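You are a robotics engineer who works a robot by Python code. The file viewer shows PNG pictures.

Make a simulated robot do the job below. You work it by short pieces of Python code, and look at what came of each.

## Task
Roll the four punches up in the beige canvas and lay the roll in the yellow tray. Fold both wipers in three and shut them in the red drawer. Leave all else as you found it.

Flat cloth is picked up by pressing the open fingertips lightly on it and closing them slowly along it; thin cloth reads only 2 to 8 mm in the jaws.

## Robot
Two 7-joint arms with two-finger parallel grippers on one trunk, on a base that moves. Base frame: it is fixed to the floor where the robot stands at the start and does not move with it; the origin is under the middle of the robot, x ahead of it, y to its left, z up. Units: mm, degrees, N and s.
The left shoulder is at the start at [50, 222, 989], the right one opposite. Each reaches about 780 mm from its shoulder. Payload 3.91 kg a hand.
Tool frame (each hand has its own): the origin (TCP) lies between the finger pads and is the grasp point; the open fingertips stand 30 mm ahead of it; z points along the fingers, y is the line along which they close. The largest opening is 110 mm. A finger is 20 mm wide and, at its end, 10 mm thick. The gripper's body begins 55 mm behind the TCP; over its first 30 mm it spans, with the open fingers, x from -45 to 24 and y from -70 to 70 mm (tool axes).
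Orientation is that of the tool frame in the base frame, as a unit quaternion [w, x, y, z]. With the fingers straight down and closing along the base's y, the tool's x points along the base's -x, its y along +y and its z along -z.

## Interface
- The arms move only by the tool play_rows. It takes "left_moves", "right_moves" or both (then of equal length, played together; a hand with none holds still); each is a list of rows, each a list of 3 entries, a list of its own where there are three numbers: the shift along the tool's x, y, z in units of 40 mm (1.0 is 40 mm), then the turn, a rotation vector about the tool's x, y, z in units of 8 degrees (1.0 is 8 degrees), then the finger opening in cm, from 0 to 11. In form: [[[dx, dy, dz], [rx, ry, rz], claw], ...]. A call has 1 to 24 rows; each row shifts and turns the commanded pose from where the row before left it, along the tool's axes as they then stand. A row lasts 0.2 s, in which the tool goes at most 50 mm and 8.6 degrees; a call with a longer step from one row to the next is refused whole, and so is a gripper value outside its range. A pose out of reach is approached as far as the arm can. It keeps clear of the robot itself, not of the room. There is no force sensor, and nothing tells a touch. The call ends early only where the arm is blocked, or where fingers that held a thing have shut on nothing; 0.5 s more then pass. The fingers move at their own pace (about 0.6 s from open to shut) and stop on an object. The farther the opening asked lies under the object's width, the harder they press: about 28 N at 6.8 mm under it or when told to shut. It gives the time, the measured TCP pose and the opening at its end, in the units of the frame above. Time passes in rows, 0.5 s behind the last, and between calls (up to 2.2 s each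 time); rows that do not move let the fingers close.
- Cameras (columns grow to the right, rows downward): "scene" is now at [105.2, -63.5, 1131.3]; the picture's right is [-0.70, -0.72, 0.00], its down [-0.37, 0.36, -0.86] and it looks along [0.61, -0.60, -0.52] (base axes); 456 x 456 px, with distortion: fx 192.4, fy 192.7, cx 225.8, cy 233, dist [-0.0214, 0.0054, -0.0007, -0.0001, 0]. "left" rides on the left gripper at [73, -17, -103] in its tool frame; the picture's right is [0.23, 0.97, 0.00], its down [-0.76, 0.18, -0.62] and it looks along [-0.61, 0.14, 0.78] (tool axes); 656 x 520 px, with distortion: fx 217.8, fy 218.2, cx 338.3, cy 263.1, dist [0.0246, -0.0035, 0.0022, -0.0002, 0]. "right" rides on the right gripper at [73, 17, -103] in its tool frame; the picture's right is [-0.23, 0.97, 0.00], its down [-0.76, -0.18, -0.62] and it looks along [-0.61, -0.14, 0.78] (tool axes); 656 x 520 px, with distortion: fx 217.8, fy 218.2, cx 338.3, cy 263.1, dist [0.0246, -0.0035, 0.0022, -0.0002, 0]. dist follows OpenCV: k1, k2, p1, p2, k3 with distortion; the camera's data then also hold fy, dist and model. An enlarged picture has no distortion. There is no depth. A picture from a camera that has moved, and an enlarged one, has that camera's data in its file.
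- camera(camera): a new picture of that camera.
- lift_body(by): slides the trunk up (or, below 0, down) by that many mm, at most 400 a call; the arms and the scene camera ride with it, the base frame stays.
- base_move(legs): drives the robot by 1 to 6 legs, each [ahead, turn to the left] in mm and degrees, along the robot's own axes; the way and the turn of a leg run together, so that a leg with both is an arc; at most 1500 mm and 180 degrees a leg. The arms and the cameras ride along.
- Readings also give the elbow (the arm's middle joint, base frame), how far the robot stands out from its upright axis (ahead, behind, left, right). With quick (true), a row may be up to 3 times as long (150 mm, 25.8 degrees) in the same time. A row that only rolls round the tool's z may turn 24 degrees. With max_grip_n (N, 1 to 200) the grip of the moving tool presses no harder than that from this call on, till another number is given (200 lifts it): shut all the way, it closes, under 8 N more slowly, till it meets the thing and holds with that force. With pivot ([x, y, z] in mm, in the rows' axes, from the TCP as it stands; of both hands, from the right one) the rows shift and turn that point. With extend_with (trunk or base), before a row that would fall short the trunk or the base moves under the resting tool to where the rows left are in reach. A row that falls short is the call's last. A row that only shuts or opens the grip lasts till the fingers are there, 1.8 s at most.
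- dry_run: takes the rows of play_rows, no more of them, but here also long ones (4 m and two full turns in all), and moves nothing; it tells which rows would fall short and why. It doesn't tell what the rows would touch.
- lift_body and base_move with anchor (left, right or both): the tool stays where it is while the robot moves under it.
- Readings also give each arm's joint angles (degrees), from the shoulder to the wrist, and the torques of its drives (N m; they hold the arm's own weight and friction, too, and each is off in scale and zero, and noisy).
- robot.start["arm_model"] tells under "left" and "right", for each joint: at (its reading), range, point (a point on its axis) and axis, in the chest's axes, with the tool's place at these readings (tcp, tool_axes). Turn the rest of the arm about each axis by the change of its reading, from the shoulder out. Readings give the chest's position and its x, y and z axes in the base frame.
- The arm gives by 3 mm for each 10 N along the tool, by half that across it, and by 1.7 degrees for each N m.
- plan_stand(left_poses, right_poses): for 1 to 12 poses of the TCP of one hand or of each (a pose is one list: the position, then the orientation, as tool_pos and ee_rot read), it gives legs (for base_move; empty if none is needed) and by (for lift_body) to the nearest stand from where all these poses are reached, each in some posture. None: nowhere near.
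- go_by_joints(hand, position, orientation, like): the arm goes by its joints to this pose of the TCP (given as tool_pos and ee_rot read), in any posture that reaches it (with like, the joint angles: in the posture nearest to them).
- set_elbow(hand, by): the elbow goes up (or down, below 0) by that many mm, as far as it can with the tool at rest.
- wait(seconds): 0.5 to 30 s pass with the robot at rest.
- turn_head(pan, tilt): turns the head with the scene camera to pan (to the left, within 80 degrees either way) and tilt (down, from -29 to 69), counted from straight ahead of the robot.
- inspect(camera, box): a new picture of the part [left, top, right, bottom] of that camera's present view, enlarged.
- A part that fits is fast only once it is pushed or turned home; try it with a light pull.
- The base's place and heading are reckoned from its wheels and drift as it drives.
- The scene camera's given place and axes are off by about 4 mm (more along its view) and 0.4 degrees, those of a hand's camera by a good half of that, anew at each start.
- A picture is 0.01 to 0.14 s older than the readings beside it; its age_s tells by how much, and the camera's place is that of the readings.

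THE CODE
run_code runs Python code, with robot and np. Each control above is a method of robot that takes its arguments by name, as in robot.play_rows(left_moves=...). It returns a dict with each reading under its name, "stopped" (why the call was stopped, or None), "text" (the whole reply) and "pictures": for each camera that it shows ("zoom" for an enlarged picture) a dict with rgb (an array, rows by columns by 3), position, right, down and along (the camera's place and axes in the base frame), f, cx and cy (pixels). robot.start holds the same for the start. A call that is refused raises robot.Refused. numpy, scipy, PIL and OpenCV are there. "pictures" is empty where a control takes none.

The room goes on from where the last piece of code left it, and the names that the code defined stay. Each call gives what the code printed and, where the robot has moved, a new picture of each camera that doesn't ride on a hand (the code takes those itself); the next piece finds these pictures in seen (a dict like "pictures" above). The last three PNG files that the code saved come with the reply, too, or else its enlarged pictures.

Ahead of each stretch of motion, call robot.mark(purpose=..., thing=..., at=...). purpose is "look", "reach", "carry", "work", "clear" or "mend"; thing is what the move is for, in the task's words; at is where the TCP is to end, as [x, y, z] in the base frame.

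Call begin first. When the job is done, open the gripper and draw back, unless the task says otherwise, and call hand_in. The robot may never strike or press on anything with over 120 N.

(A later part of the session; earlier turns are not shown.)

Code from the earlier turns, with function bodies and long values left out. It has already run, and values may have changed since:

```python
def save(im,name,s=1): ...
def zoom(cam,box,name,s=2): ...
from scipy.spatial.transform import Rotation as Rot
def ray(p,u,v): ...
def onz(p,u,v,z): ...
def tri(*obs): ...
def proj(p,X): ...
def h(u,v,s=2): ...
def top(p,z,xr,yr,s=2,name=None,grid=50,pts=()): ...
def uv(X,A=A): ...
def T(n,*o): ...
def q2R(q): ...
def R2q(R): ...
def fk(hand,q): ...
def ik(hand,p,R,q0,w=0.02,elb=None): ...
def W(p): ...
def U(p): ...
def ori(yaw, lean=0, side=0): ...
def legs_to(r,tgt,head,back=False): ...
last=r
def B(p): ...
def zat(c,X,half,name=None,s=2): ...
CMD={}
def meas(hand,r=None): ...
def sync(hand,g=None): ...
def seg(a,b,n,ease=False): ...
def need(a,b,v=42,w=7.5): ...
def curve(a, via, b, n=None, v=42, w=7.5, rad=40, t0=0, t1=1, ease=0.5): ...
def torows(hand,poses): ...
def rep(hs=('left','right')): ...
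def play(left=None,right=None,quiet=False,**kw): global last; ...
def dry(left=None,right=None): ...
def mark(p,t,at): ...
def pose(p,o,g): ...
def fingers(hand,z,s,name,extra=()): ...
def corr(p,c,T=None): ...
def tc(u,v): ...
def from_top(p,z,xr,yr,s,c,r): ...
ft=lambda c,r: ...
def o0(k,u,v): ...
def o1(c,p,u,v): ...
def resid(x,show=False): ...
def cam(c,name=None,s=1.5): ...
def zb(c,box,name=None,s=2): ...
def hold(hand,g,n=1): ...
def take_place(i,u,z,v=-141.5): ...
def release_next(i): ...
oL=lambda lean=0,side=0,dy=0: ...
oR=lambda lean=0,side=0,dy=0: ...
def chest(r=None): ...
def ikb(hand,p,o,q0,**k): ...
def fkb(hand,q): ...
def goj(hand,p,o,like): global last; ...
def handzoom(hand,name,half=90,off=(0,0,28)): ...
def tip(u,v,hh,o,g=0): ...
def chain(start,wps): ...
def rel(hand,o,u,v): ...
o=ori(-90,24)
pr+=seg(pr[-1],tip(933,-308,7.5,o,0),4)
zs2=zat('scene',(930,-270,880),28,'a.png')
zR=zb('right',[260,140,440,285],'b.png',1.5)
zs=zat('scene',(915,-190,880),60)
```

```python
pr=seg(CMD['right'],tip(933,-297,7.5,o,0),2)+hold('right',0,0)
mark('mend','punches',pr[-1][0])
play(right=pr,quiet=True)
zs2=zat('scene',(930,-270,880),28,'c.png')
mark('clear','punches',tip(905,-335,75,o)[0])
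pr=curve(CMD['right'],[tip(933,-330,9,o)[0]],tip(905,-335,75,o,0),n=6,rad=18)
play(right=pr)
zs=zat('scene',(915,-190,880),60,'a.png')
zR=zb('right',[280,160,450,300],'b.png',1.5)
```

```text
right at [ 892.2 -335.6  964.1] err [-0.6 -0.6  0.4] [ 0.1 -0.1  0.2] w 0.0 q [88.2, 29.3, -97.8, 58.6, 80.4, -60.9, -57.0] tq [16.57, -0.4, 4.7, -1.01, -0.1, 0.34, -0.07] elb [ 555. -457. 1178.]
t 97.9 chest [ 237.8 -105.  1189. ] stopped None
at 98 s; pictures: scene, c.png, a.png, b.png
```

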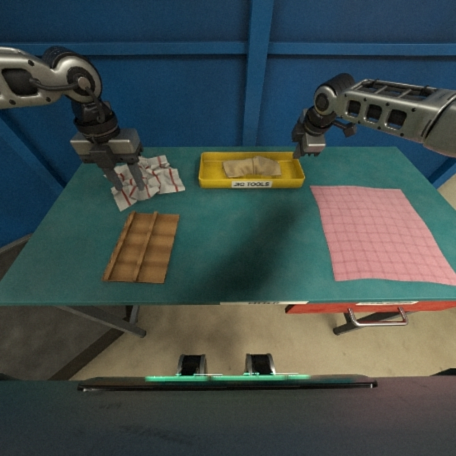

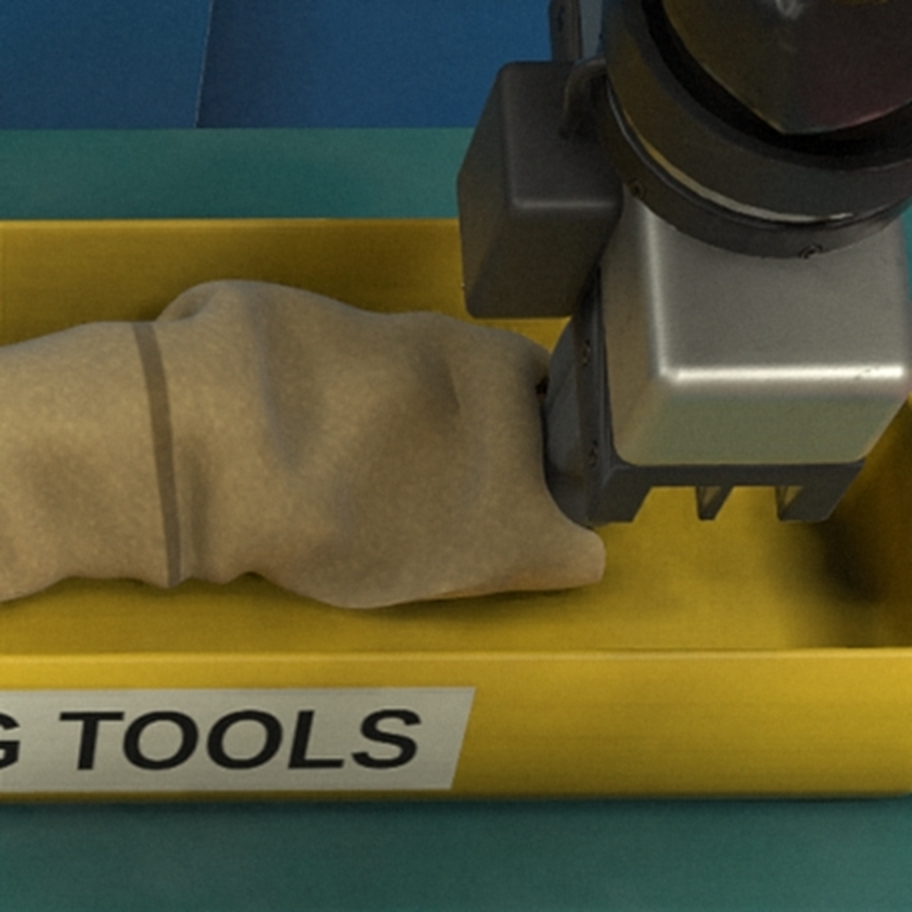

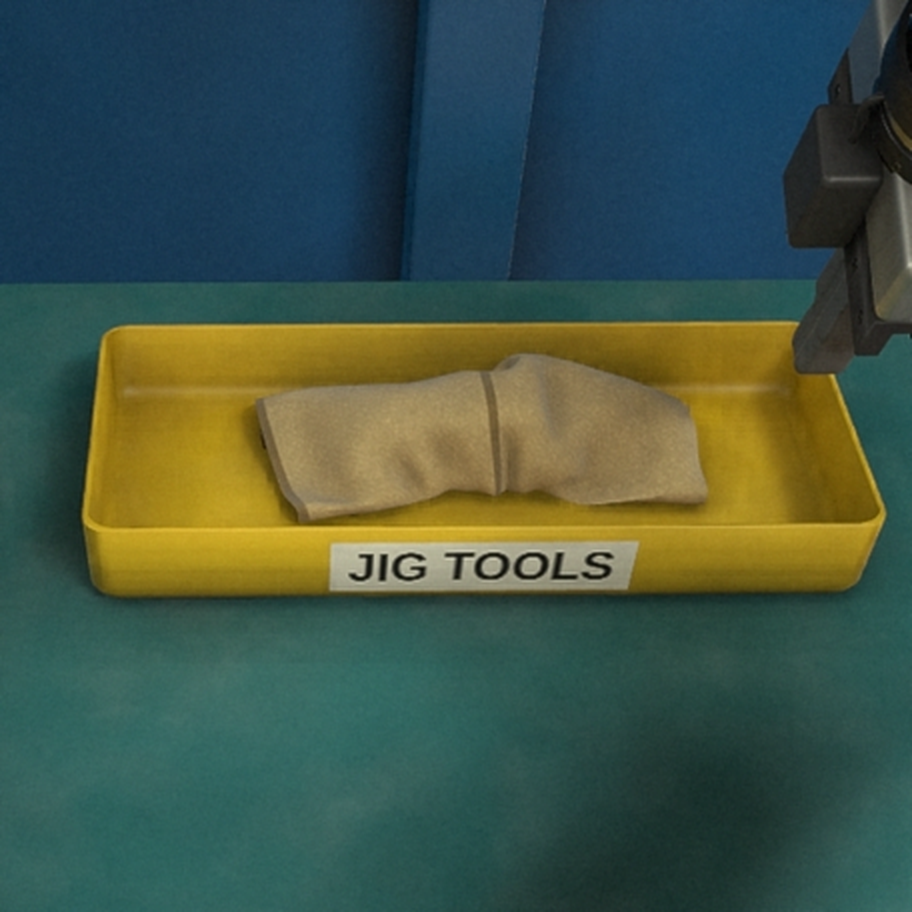

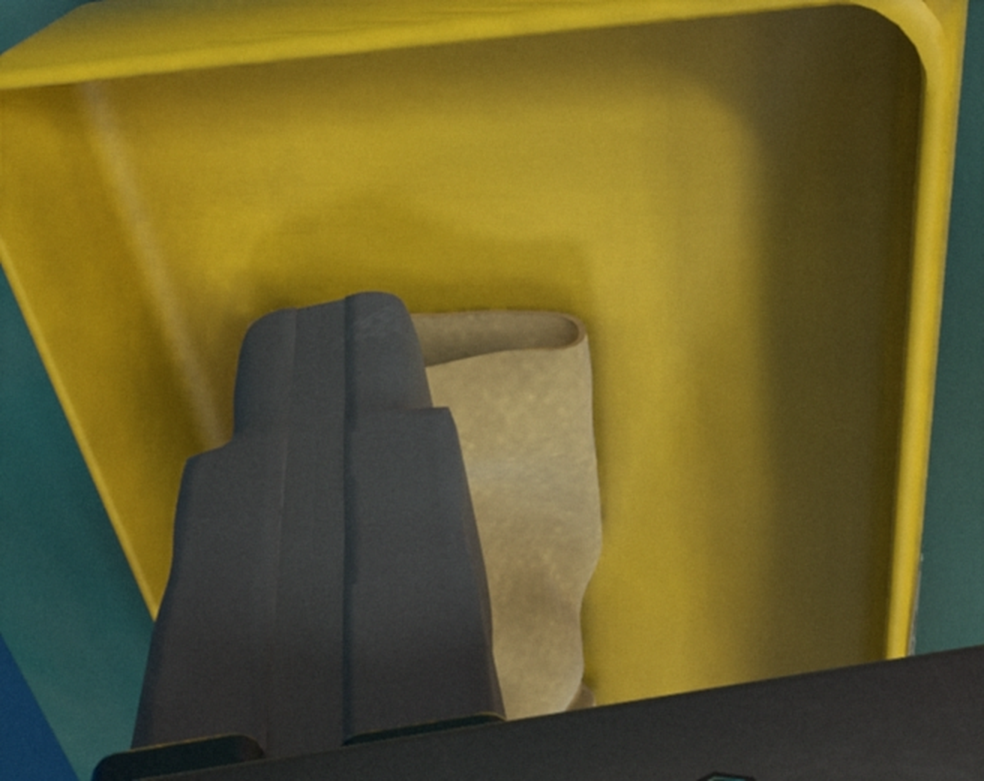

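```python
zw=zat('scene',(850,160,870),52,'a.png')
top(zw,862,(690,1060),(-10,330),2.6,'b.png')
zl=zb('left',[150,0,550,200],'c.png',1.5)
```

```text
at 98 s; pictures: a.png, b.png, c.png
```

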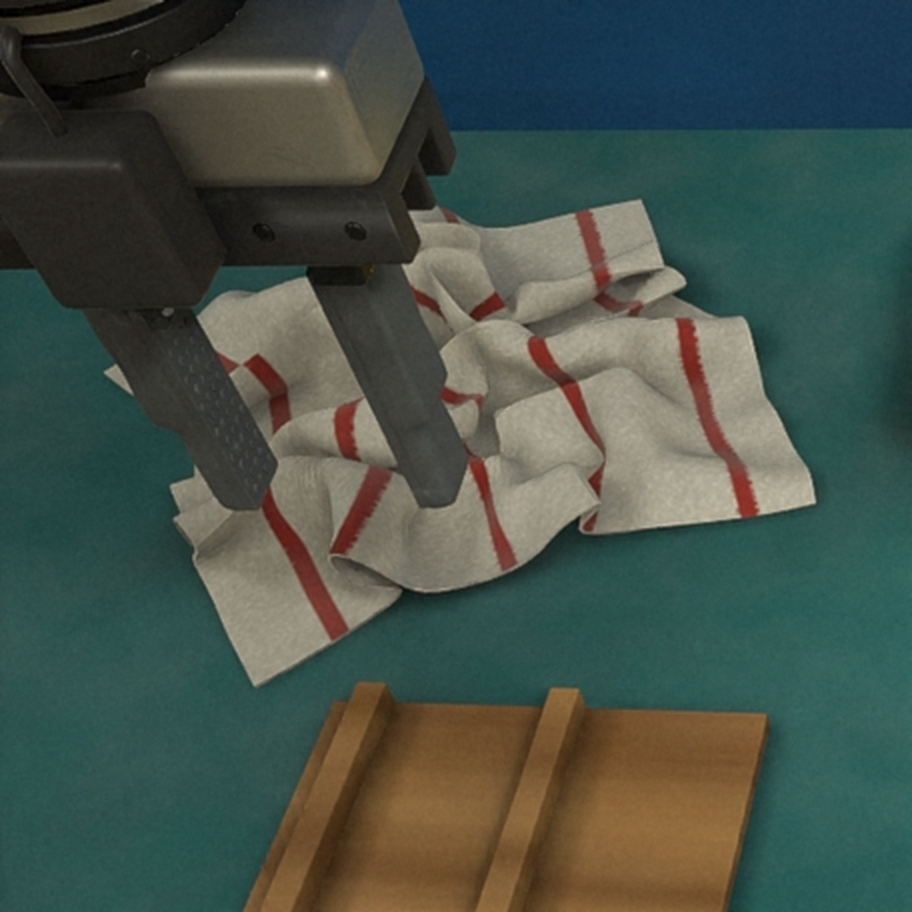

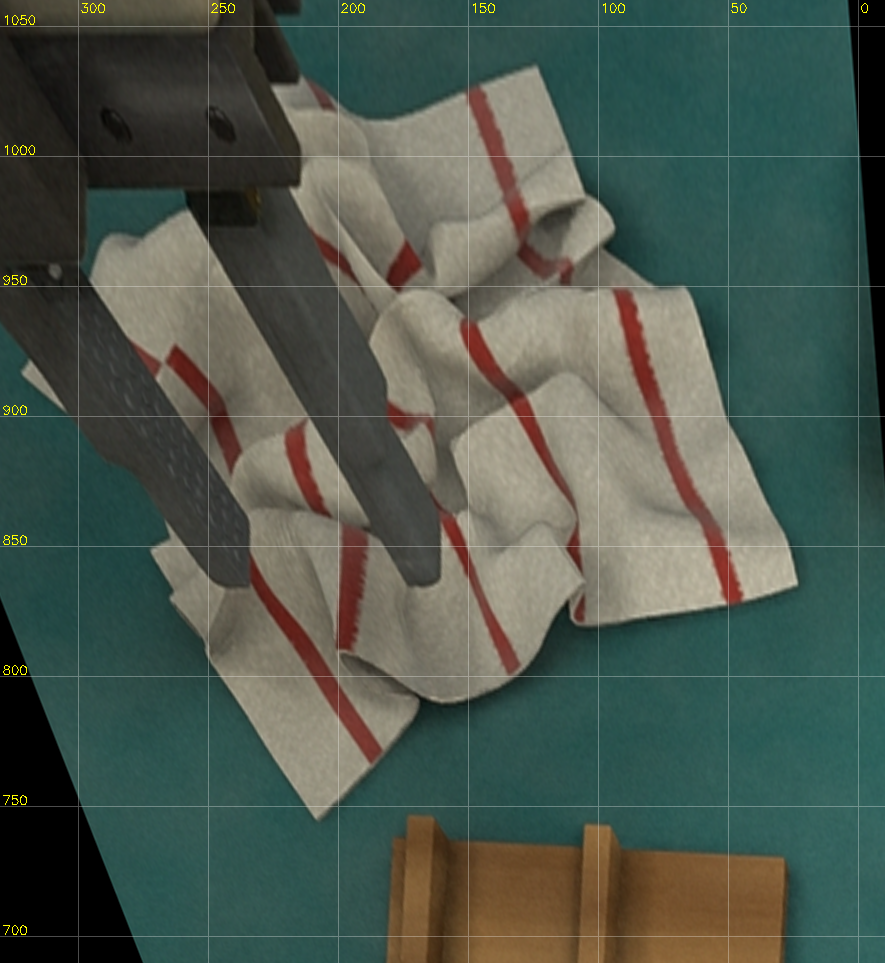

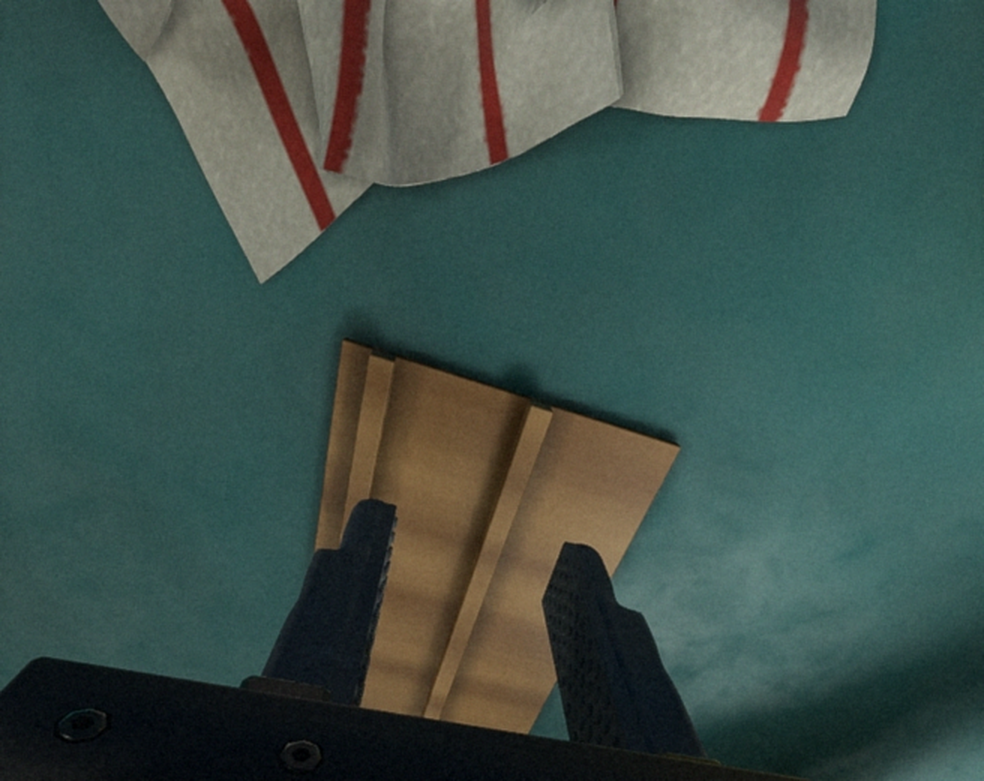

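```python
print('A',tri((zw,*h(256,687)),(zl,*h(261,283,1.5))))
print('B',tri((zw,*h(815,503)),(zl,*h(846,116,1.5))))
print('s1',tri((zw,*h(338,638)),(zl,*h(327,228,1.5))))
print('s2',tri((zw,*h(338,555)),(zl,*h(335,169,1.5))))
print('s3',tri((zw,*h(507,569)),(zl,*h(497,162,1.5))))
print('s5',tri((zw,*h(748,517)),(zl,*h(769,121,1.5))))
Rz=lambda a: Rot.from_euler('z',a,degrees=True)
oA=Rz(45)*oL(15);oB=Rz(20)*oR(33)
gA=tip(768.5,200.5,0,oA,30);gB=tip(844.5,48.8,2.5,oB,30)
print(ikb('right',gB[0],oB,last['right_joint angles']),ikb('left',gA[0],oA,last['left_joint angles']))
apA=tip(766,198.5,35,oA,30);apB=tip(835,45,40,oB,30)
pr=curve(CMD['right'],[(840,-150,985),(822,20,975)],apB,rad=80,n=15)
pl=curve(CMD['left'],[],apA,n=15)
dry(left=pl+[gA],right=pr+[gB])
```

```text
A (array([746.2, 208.8, 860.2]), [0.3, 0.3])
B (array([836.6,  23.5, 861.1]), [0.4, 0.4])
s1 (array([768.5, 185.8, 861. ]), [0.5, 0.5])
s2 (array([784.9, 180.2, 885.5]), [0.6, 0.6])
s3 (array([799.3, 131.4, 864.2]), [0.4, 0.4])
s5 (array([829.5,  47.7, 861.2]), [0.8, 0.8])
(array([ 74.7, -20.5, -96.8,  31.5,  60.8, -50.9,  43.7]), 0.0, array([311., -99., -74.])) (array([  93.5,   44.5, -117.7,   85.7, -101.8,   64.7,   91.8]), 0.0, array([275., 418.,   5.]))
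16 rows: every row is in reach
at 98 s; pictures: scene
```

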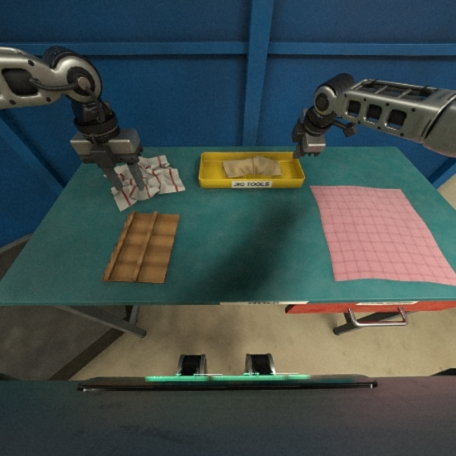

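```python
gA=tip(770,204,-0.6,oA,28);gB=tip(845.5,49,2.3,oB,30)
apA=tip(765,201,38,oA,28);apB=tip(832,42,50,oB,30)
pr=curve(CMD['right'],[(840,-150,990),(815,15,985)],apB,rad=80,n=18,ease=0.4)
pl=[CMD['left']]*4+curve(CMD['left'],[],apA,n=14)
print(max(np.linalg.norm(r_[1])*8 for r_ in torows('right',pr)))
mark('reach','striped wiper',gB[0])
play(left=pl,right=pr)
zL=cam('left','a.png');zR=cam('right','b.png')
zs=zat('scene',(800,120,870),50,'c.png')
```

```text
4.878798648800465
left at [758.2 196.1 927.5] err [-1.3  0.6 -0.8] [0.  0.2 0. ] w 26.9 q [99.5, 46.1, -119.3, 89.2, -98.6, 67.6, 91.3] tq [11.53, -0.56, 5.4, -0.31, -0.22, 0.08, 0.0] elb [ 507.  318. 1217.]
right at [815.6  35.8 937.1] err [-1.  -0.6  0.6] [-0.1  0.3  0.2] w 30.9 q [80.2, -13.0, -94.8, 48.4, 59.6, -58.7, 50.6] tq [15.93, -1.1, 4.11, 0.81, -0.29, 0.36, -0.06] elb [ 568. -242. 1140.]
t 102.1 chest [ 237.7 -105.1 1190.6] stopped None
at 102 s; pictures: scene, a.png, b.png, c.png
```

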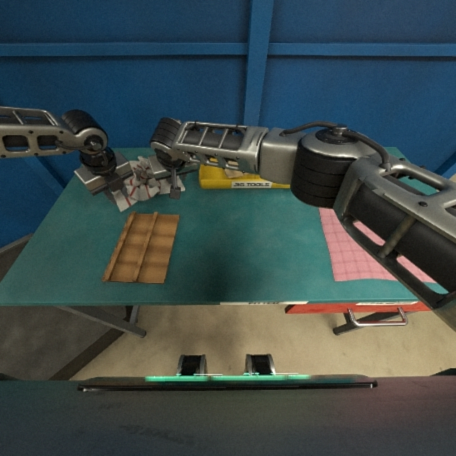

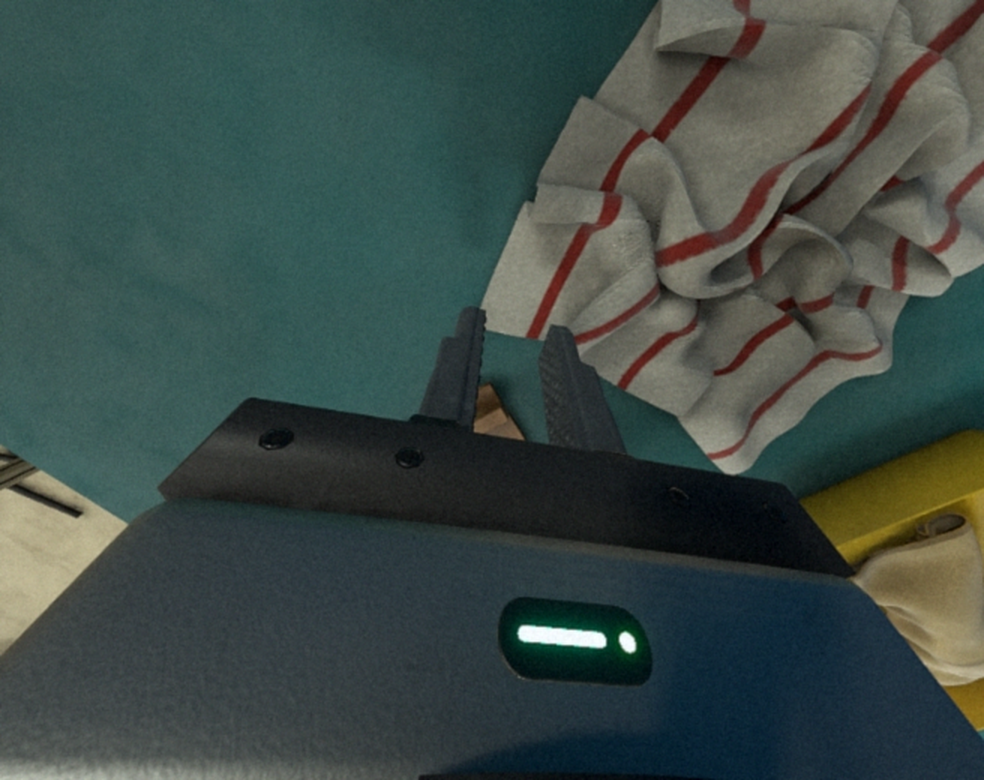

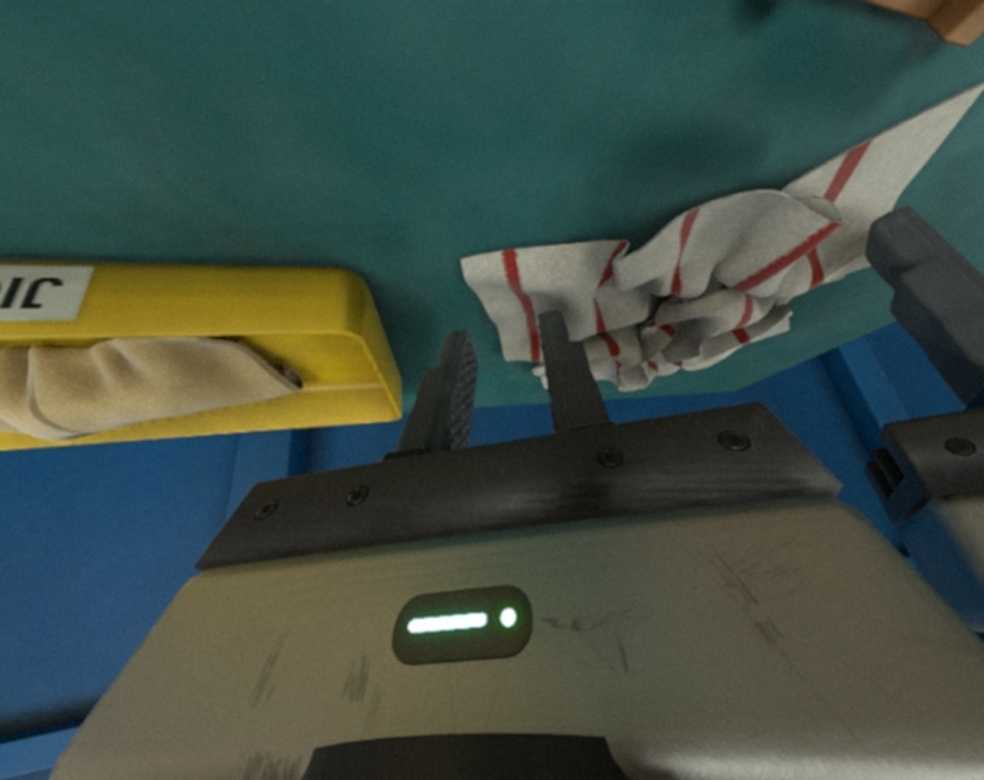

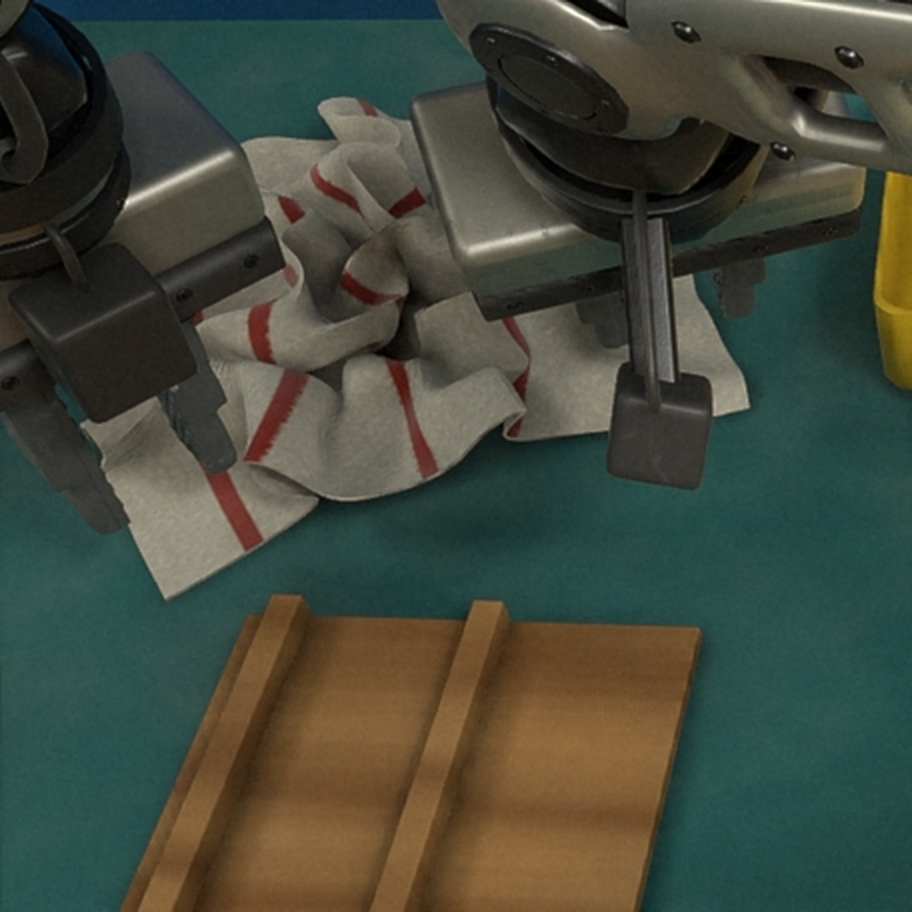

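```python
z=zb('left',[580,320,656,400],None)
im=np.clip((z['rgb']/255.)**0.6*255,0,255).astype(np.uint8);save(im,'a.png',1.5)
z=zb('right',[130,210,230,290],'b.png',1.5)
```

```text
at 102 s; pictures: a.png, b.png
```

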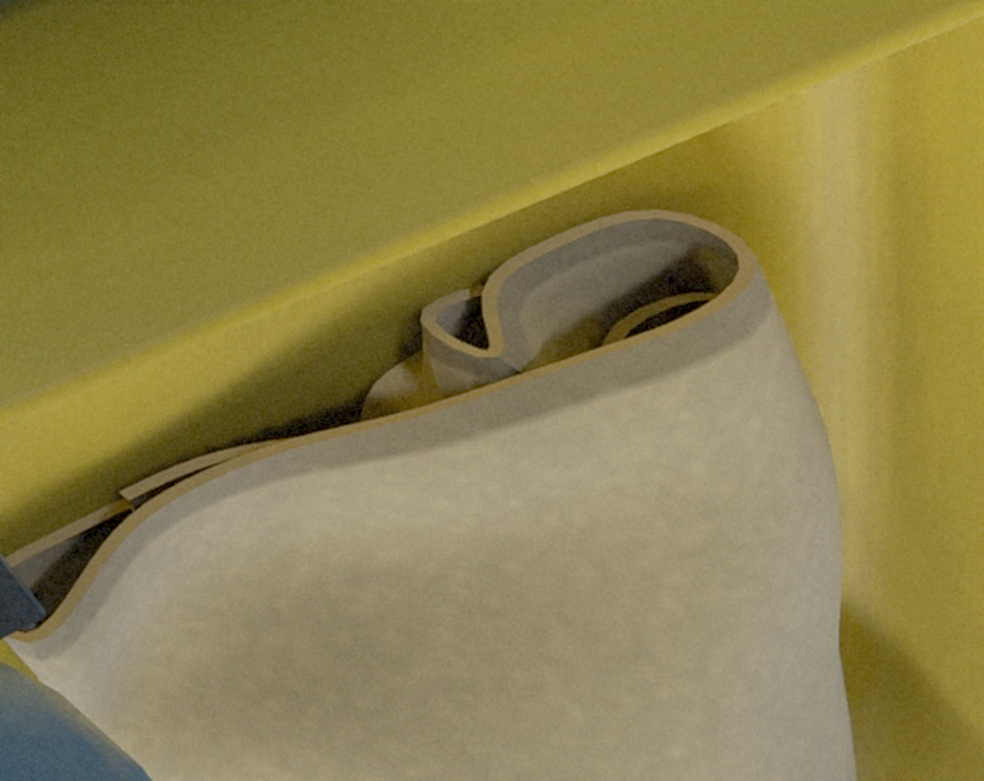

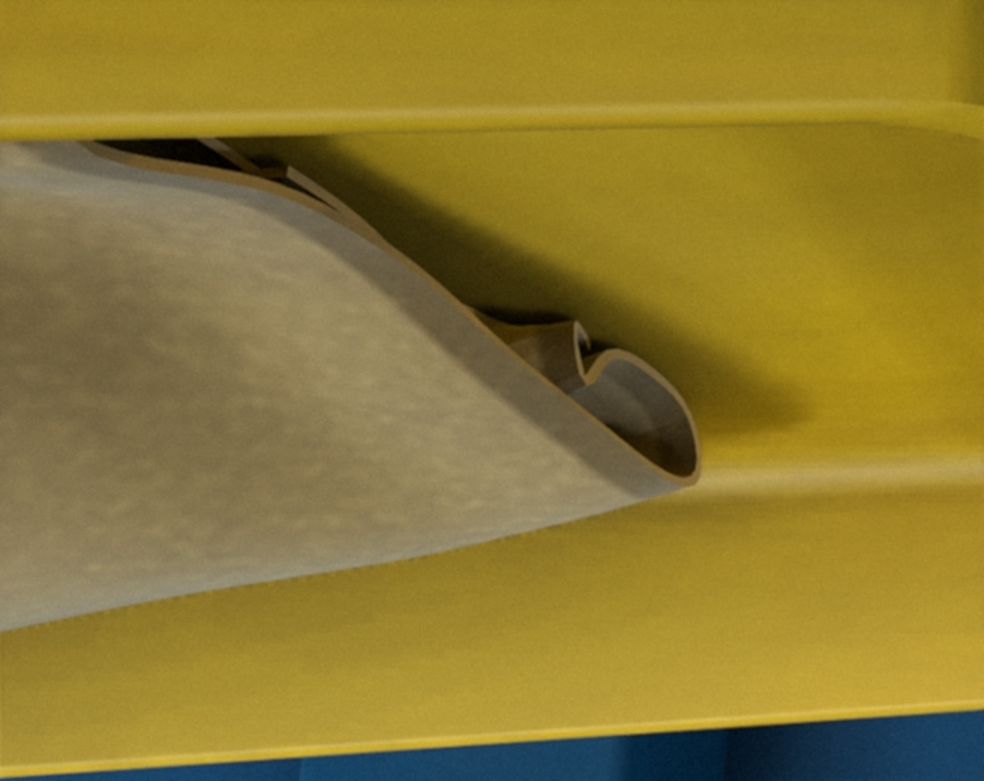

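```python
pl=chain(CMD['left'],[(tip(768,204.5,7,oA,28),2),(gA,2)])
pr=chain(CMD['right'],[(tip(843.5,48.5,10,oB,30),2),(gB,2)])
play(left=pl,right=pr)
handzoom('left','a.png');handzoom('right','b.png');
```

```text
left at [763.2 198.9 893.2] err [-1.4  0.4  3.5] [ 0.  -0.1 -0. ] w 26.9 q [94.8, 44.4, -119.6, 85.3, -100.6, 63.6, 91.3] tq [8.74, -0.62, 3.57, 0.06, 0.13, -0.26, -0.02] elb [ 514.  312. 1200.]
right at [829.4  43.1 891.6] err [-0.8 -0.3  2.8] [ 0.2 -0.1 -0.1] w 29.9 q [74.0, -20.7, -94.8, 30.9, 59.0, -51.2, 43.1] tq [12.98, -2.55, 2.47, 0.25, -0.17, 0.25, -0.07] elb [ 548. -204. 1114.]
t 103.6 chest [ 236.7 -105.5 1190.7] stopped None
at 104 s; pictures: scene, a.png, b.png
```

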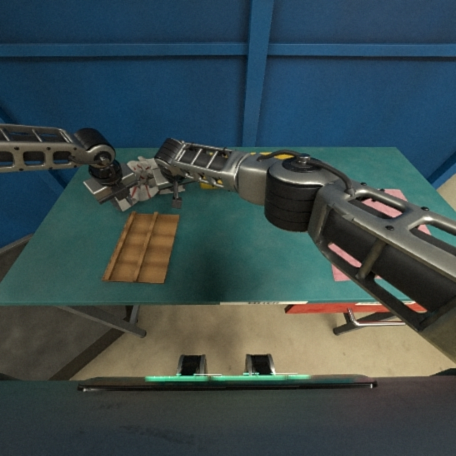

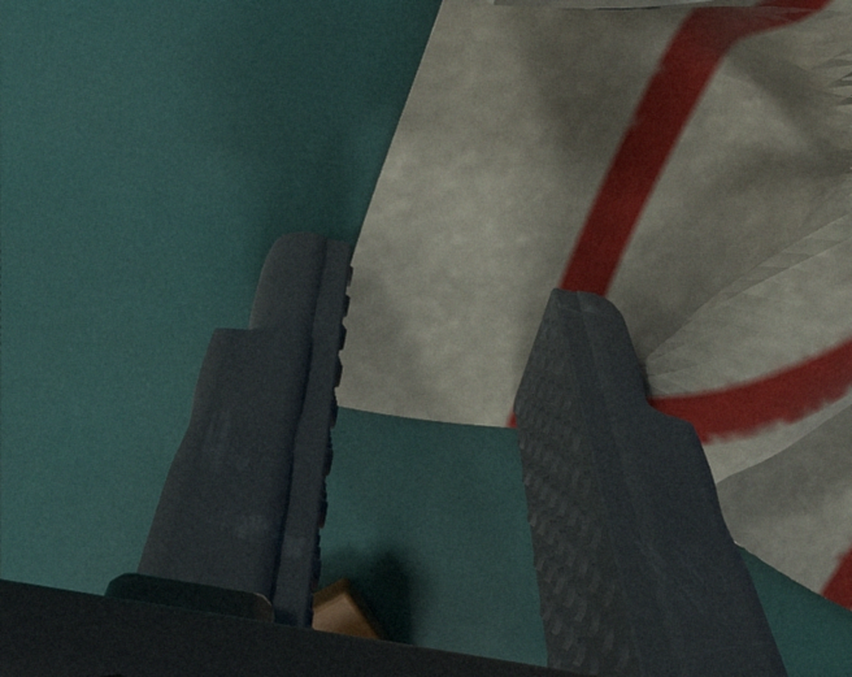

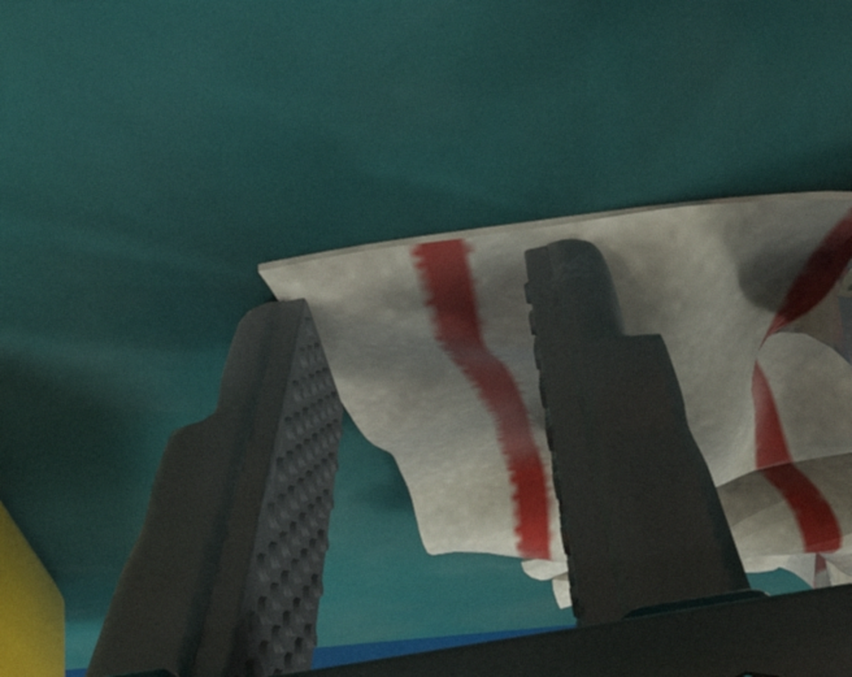

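```python
mark('work','striped wiper',gB[0])
pl=seg([CMD['left'][0],oA,27],[CMD['left'][0]+[0.5,0,0.7],oA,0],6)
pr=seg(CMD['right'],[CMD['right'][0],oB,0],6)
play(left=pl+[pl[-1]],right=pr+[pr[-1]])
handzoom('left','a.png');handzoom('right','b.png');
```

```text
left at [764.4 198.2 893.2] err [-0.6 -0.3  2.8] [-0.2 -0.2 -0.2] w 0.0 q [95.4, 44.1, -120.7, 85.1, -100.0, 62.6, 91.1] tq [8.48, 0.03, 3.46, -0.34, 0.08, 0.08, 0.06] elb [ 515.  311. 1202.]
right at [829.3  43.4 891.5] err [-0.9 -0.   2.7] [ 0.  -0.3  0.1] w 2.2 q [73.9, -20.8, -94.8, 30.9, 58.7, -51.2, 43.2] tq [13.15, -2.56, 2.04, 0.62, 0.02, 0.13, -0.02] elb [ 547. -205. 1114.]
t 106.5 chest [ 236.9 -105.5 1191.2] stopped None
at 107 s; pictures: scene, a.png, b.png
```

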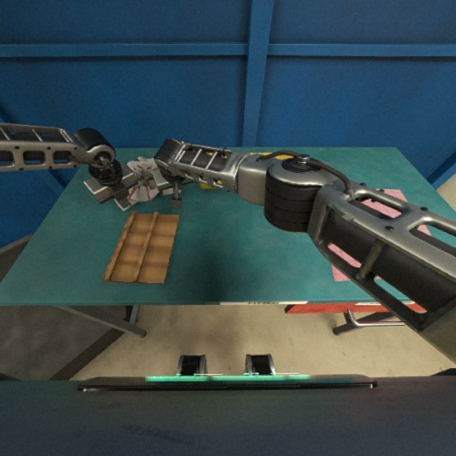

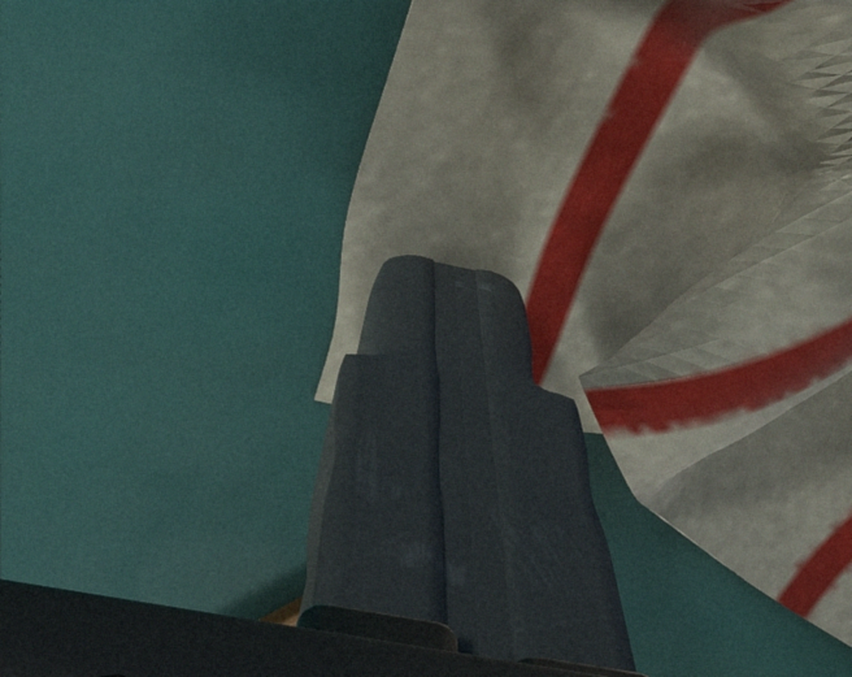

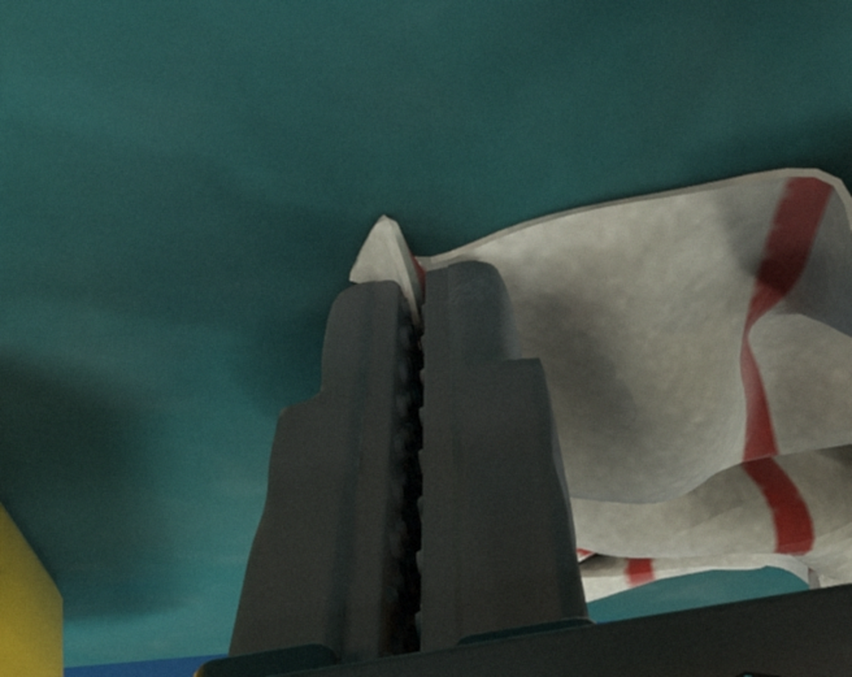

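```python
z=handzoom('left',None)
C=onz(z,*h(315,401,1.3),861);E=onz(z,*h(411,0,1.3),861);N=onz(z,*h(600,434,1.3),861);print(C,E,N)
es=(E-C)/np.linalg.norm(E-C);en=(N-C)/np.linalg.norm(N-C);print(es,en)
d=np.array([np.cos(np.radians(-50)),np.sin(np.radians(-50)),0])
ctr=C+15*es+(8+17.5)*d;print(ctr)
oA=Rz(40)*oL(0)
a=CMD['left']
pl=chain(a,[([a[0]+[0,0,7],a[1],0],1),(tip(ctr[0],ctr[1],5,oA,35),3),(tip(ctr[0],ctr[1],-2.2,oA,35),2)])
mark('mend','striped wiper',pl[-1][0])
play(left=pl)
handzoom('left','a.png');
```

```text
[750.24395669 202.89769416 861.        ] [790.92966205 240.07898378 861.        ] [783.30325268 174.51243216 861.        ]
[0.73818302 0.67460049 0.        ] [ 0.75870382 -0.65143573  0.        ]
[777.7077861  193.48256823 861.        ]
left at [776.9 193.8 891.7] err [-0.8  0.3  2.6] [-0.2 -0.2  0.2] w 34.9 q [90.3, 40.6, -113.7, 68.5, -80.5, 68.1, 66.3] tq [9.8, -0.46, 4.26, -0.69, 0.12, -0.18, -0.02] elb [ 527.  296. 1185.]
t 107.9 chest [ 237.  -105.4 1191.3] stopped None
at 108 s; pictures: scene, a.png
```

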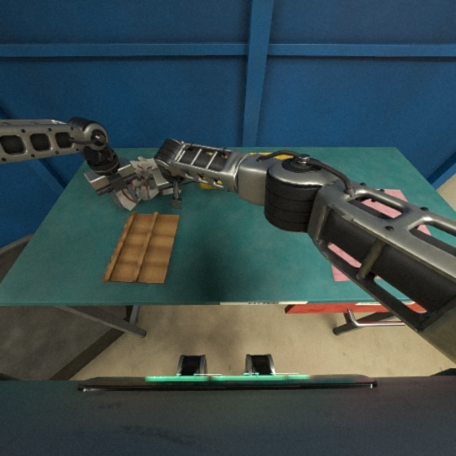

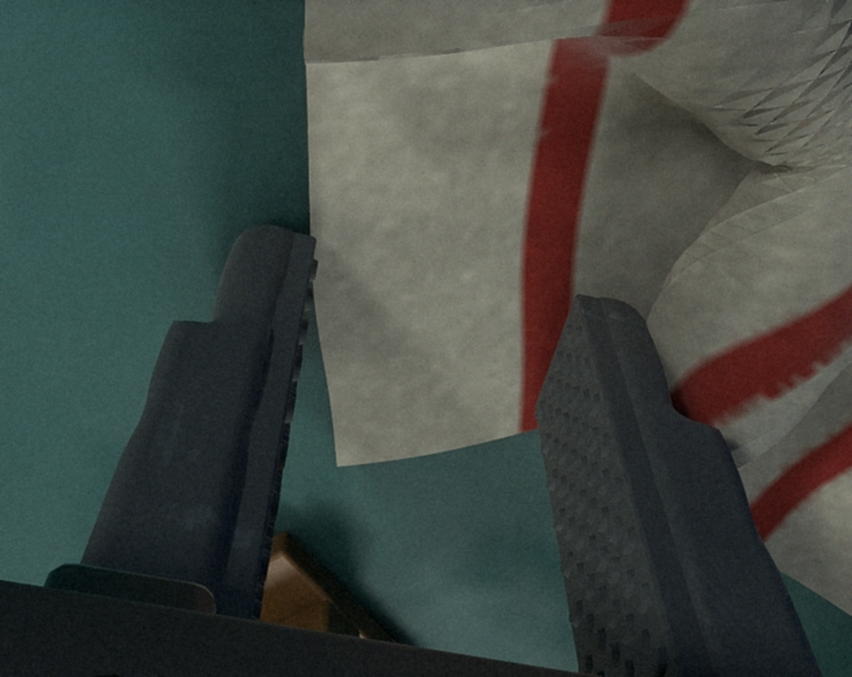

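```python
z=handzoom('left',None)
C=onz(z,*h(336,466,1.3),861);E=onz(z,*h(306,64,1.3),861);M=onz(z,*h(311,235,1.3),861);N=onz(z,*h(537,429,1.3),861)
p,R=meas('left')
for n,X in dict(C=C,M=M,E=E,N=N).items(): print(n,X.round(1),R.inv().apply(X-p).round(1))
top(cam('left'),861,(720,860),(130,270),6,'a.png',grid=20)
```

```text
C [751.7 182.5 861. ] [-26.6  -7.8  30.6]
M [773.3 214.1 861. ] [ 10.3 -18.   30.6]
E [786.9 231.1 861. ] [ 31.7 -22.2  30.6]
N [780.6 169.4 861. ] [-12.9  20.9  30.8]
at 108 s; pictures: a.png
```

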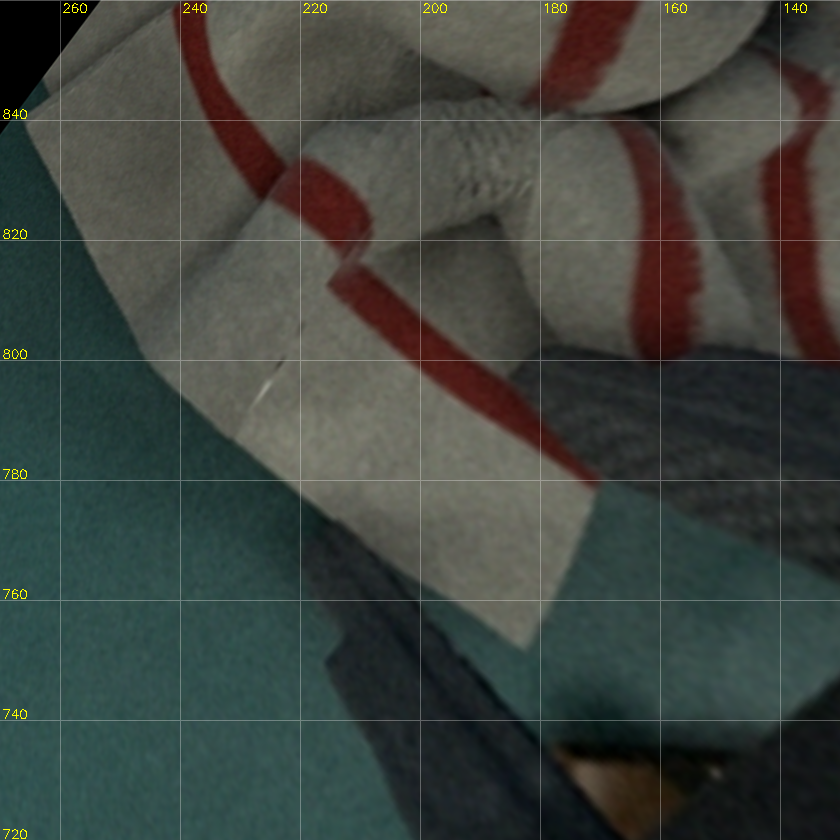

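```python
a=CMD['left'];tp=a[0]+a[1].apply([0,0,30])
oA2=a[1]*Rot.from_euler('x',-3.5,degrees=True)
b=[tp+[0,0,-0.6]-oA2.apply([0,0,30]),oA2,35]
pl=[b]+seg(b,[b[0]+[0,0,0.4],oA2,0],8)
mark('mend','striped wiper',b[0])
play(left=pl+[pl[-1]])
handzoom('left','a.png');
```

```text
left at [776.1 195.  891.7] err [-0.4  0.1  2.9] [0.  0.  0.1] w 0.0 q [90.0, 43.0, -112.8, 70.6, -80.5, 65.4, 65.8] tq [8.82, -0.75, 3.73, -0.37, 0.14, -0.07, -0.04] elb [ 519.  305. 1183.]
t 111.9 chest [ 236.8 -105.5 1191.2] stopped None
at 112 s; pictures: scene, a.png
```

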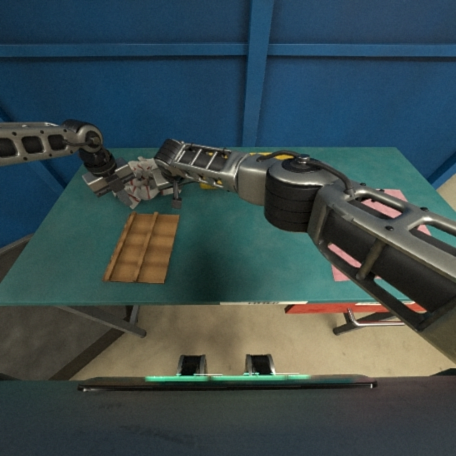

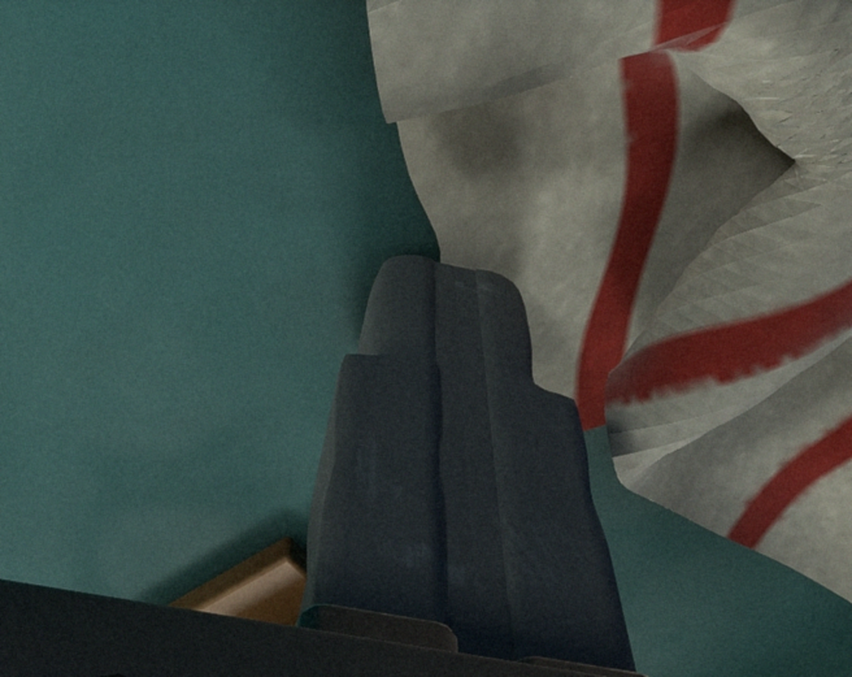

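```python
a=CMD['left'];tp=a[0]+a[1].apply([0,0,30])
oA3=a[1]*Rot.from_euler('x',5.5,degrees=True)
b=[tp+[0,0,0.6]-oA3.apply([0,0,30]),oA3,0]
pl=seg(a,b,2)
pr=[CMD['right']]*2+curve(CMD['right'],[tip(835,35,30,oB)[0]],tip(775,-40,30,Rz(5)*oR(25)),n=8,rad=25,ease=.7)
mark('mend','striped wiper',pr[-1][0])
play(left=pl,right=pr)
handzoom('left','a.png',130)
zs=zat('scene',(800,100,870),55,'b.png')
top(cam('left'),861,(720,880),(90,270),5,'c.png',grid=20);
```

```text
left at [778.  192.6 892. ] err [-0.4 -0.1  2.5] [-0.4 -0.3  0.1] w 0.0 q [90.5, 39.2, -113.8, 67.2, -80.6, 70.0, 66.4] tq [10.38, -0.29, 3.86, -0.74, -0.03, -0.1, 0.03] elb [ 532.  290. 1183.]
right at [761.7 -41.7 920. ] err [-0.7 -0.6  1.5] [ 0.  -0.3  0. ] w 2.2 q [81.4, 1.2, -97.5, 73.7, 59.2, -72.1, 74.3] tq [14.98, -1.64, 5.27, 0.11, -0.28, 0.12, -0.03] elb [ 581. -315. 1142.]
t 114.4 chest [ 237.2 -105.3 1189.1] stopped None
at 115 s; pictures: scene, a.png, b.png, c.png
```

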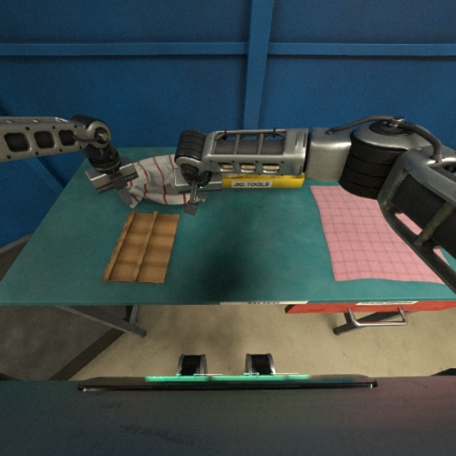

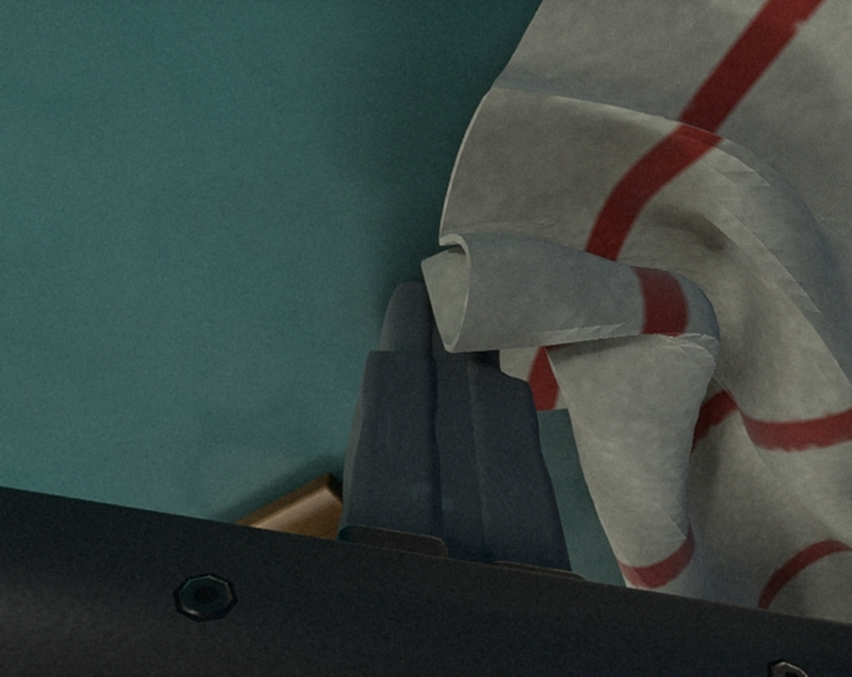

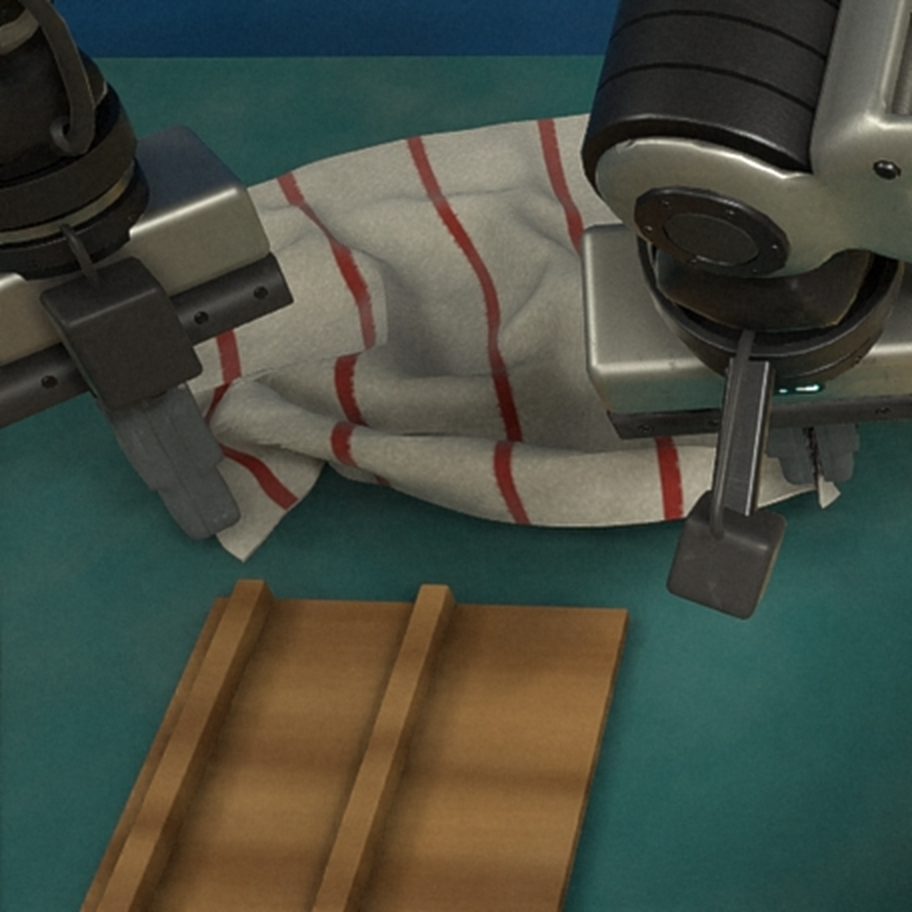

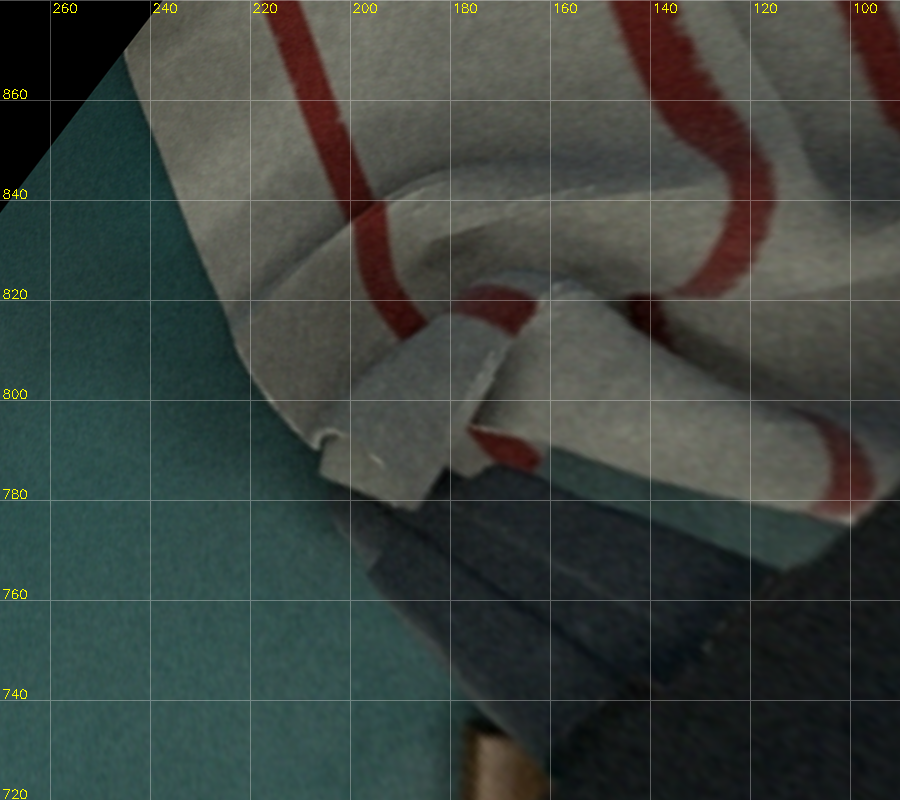

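```python
zs=zat('scene',(775,165,865),20,'a.png')
top(zs,861,(720,840),(100,230),7,'b.png',grid=10)
zR=cam('right','c.png')
```

```text
at 115 s; pictures: a.png, b.png, c.png
```

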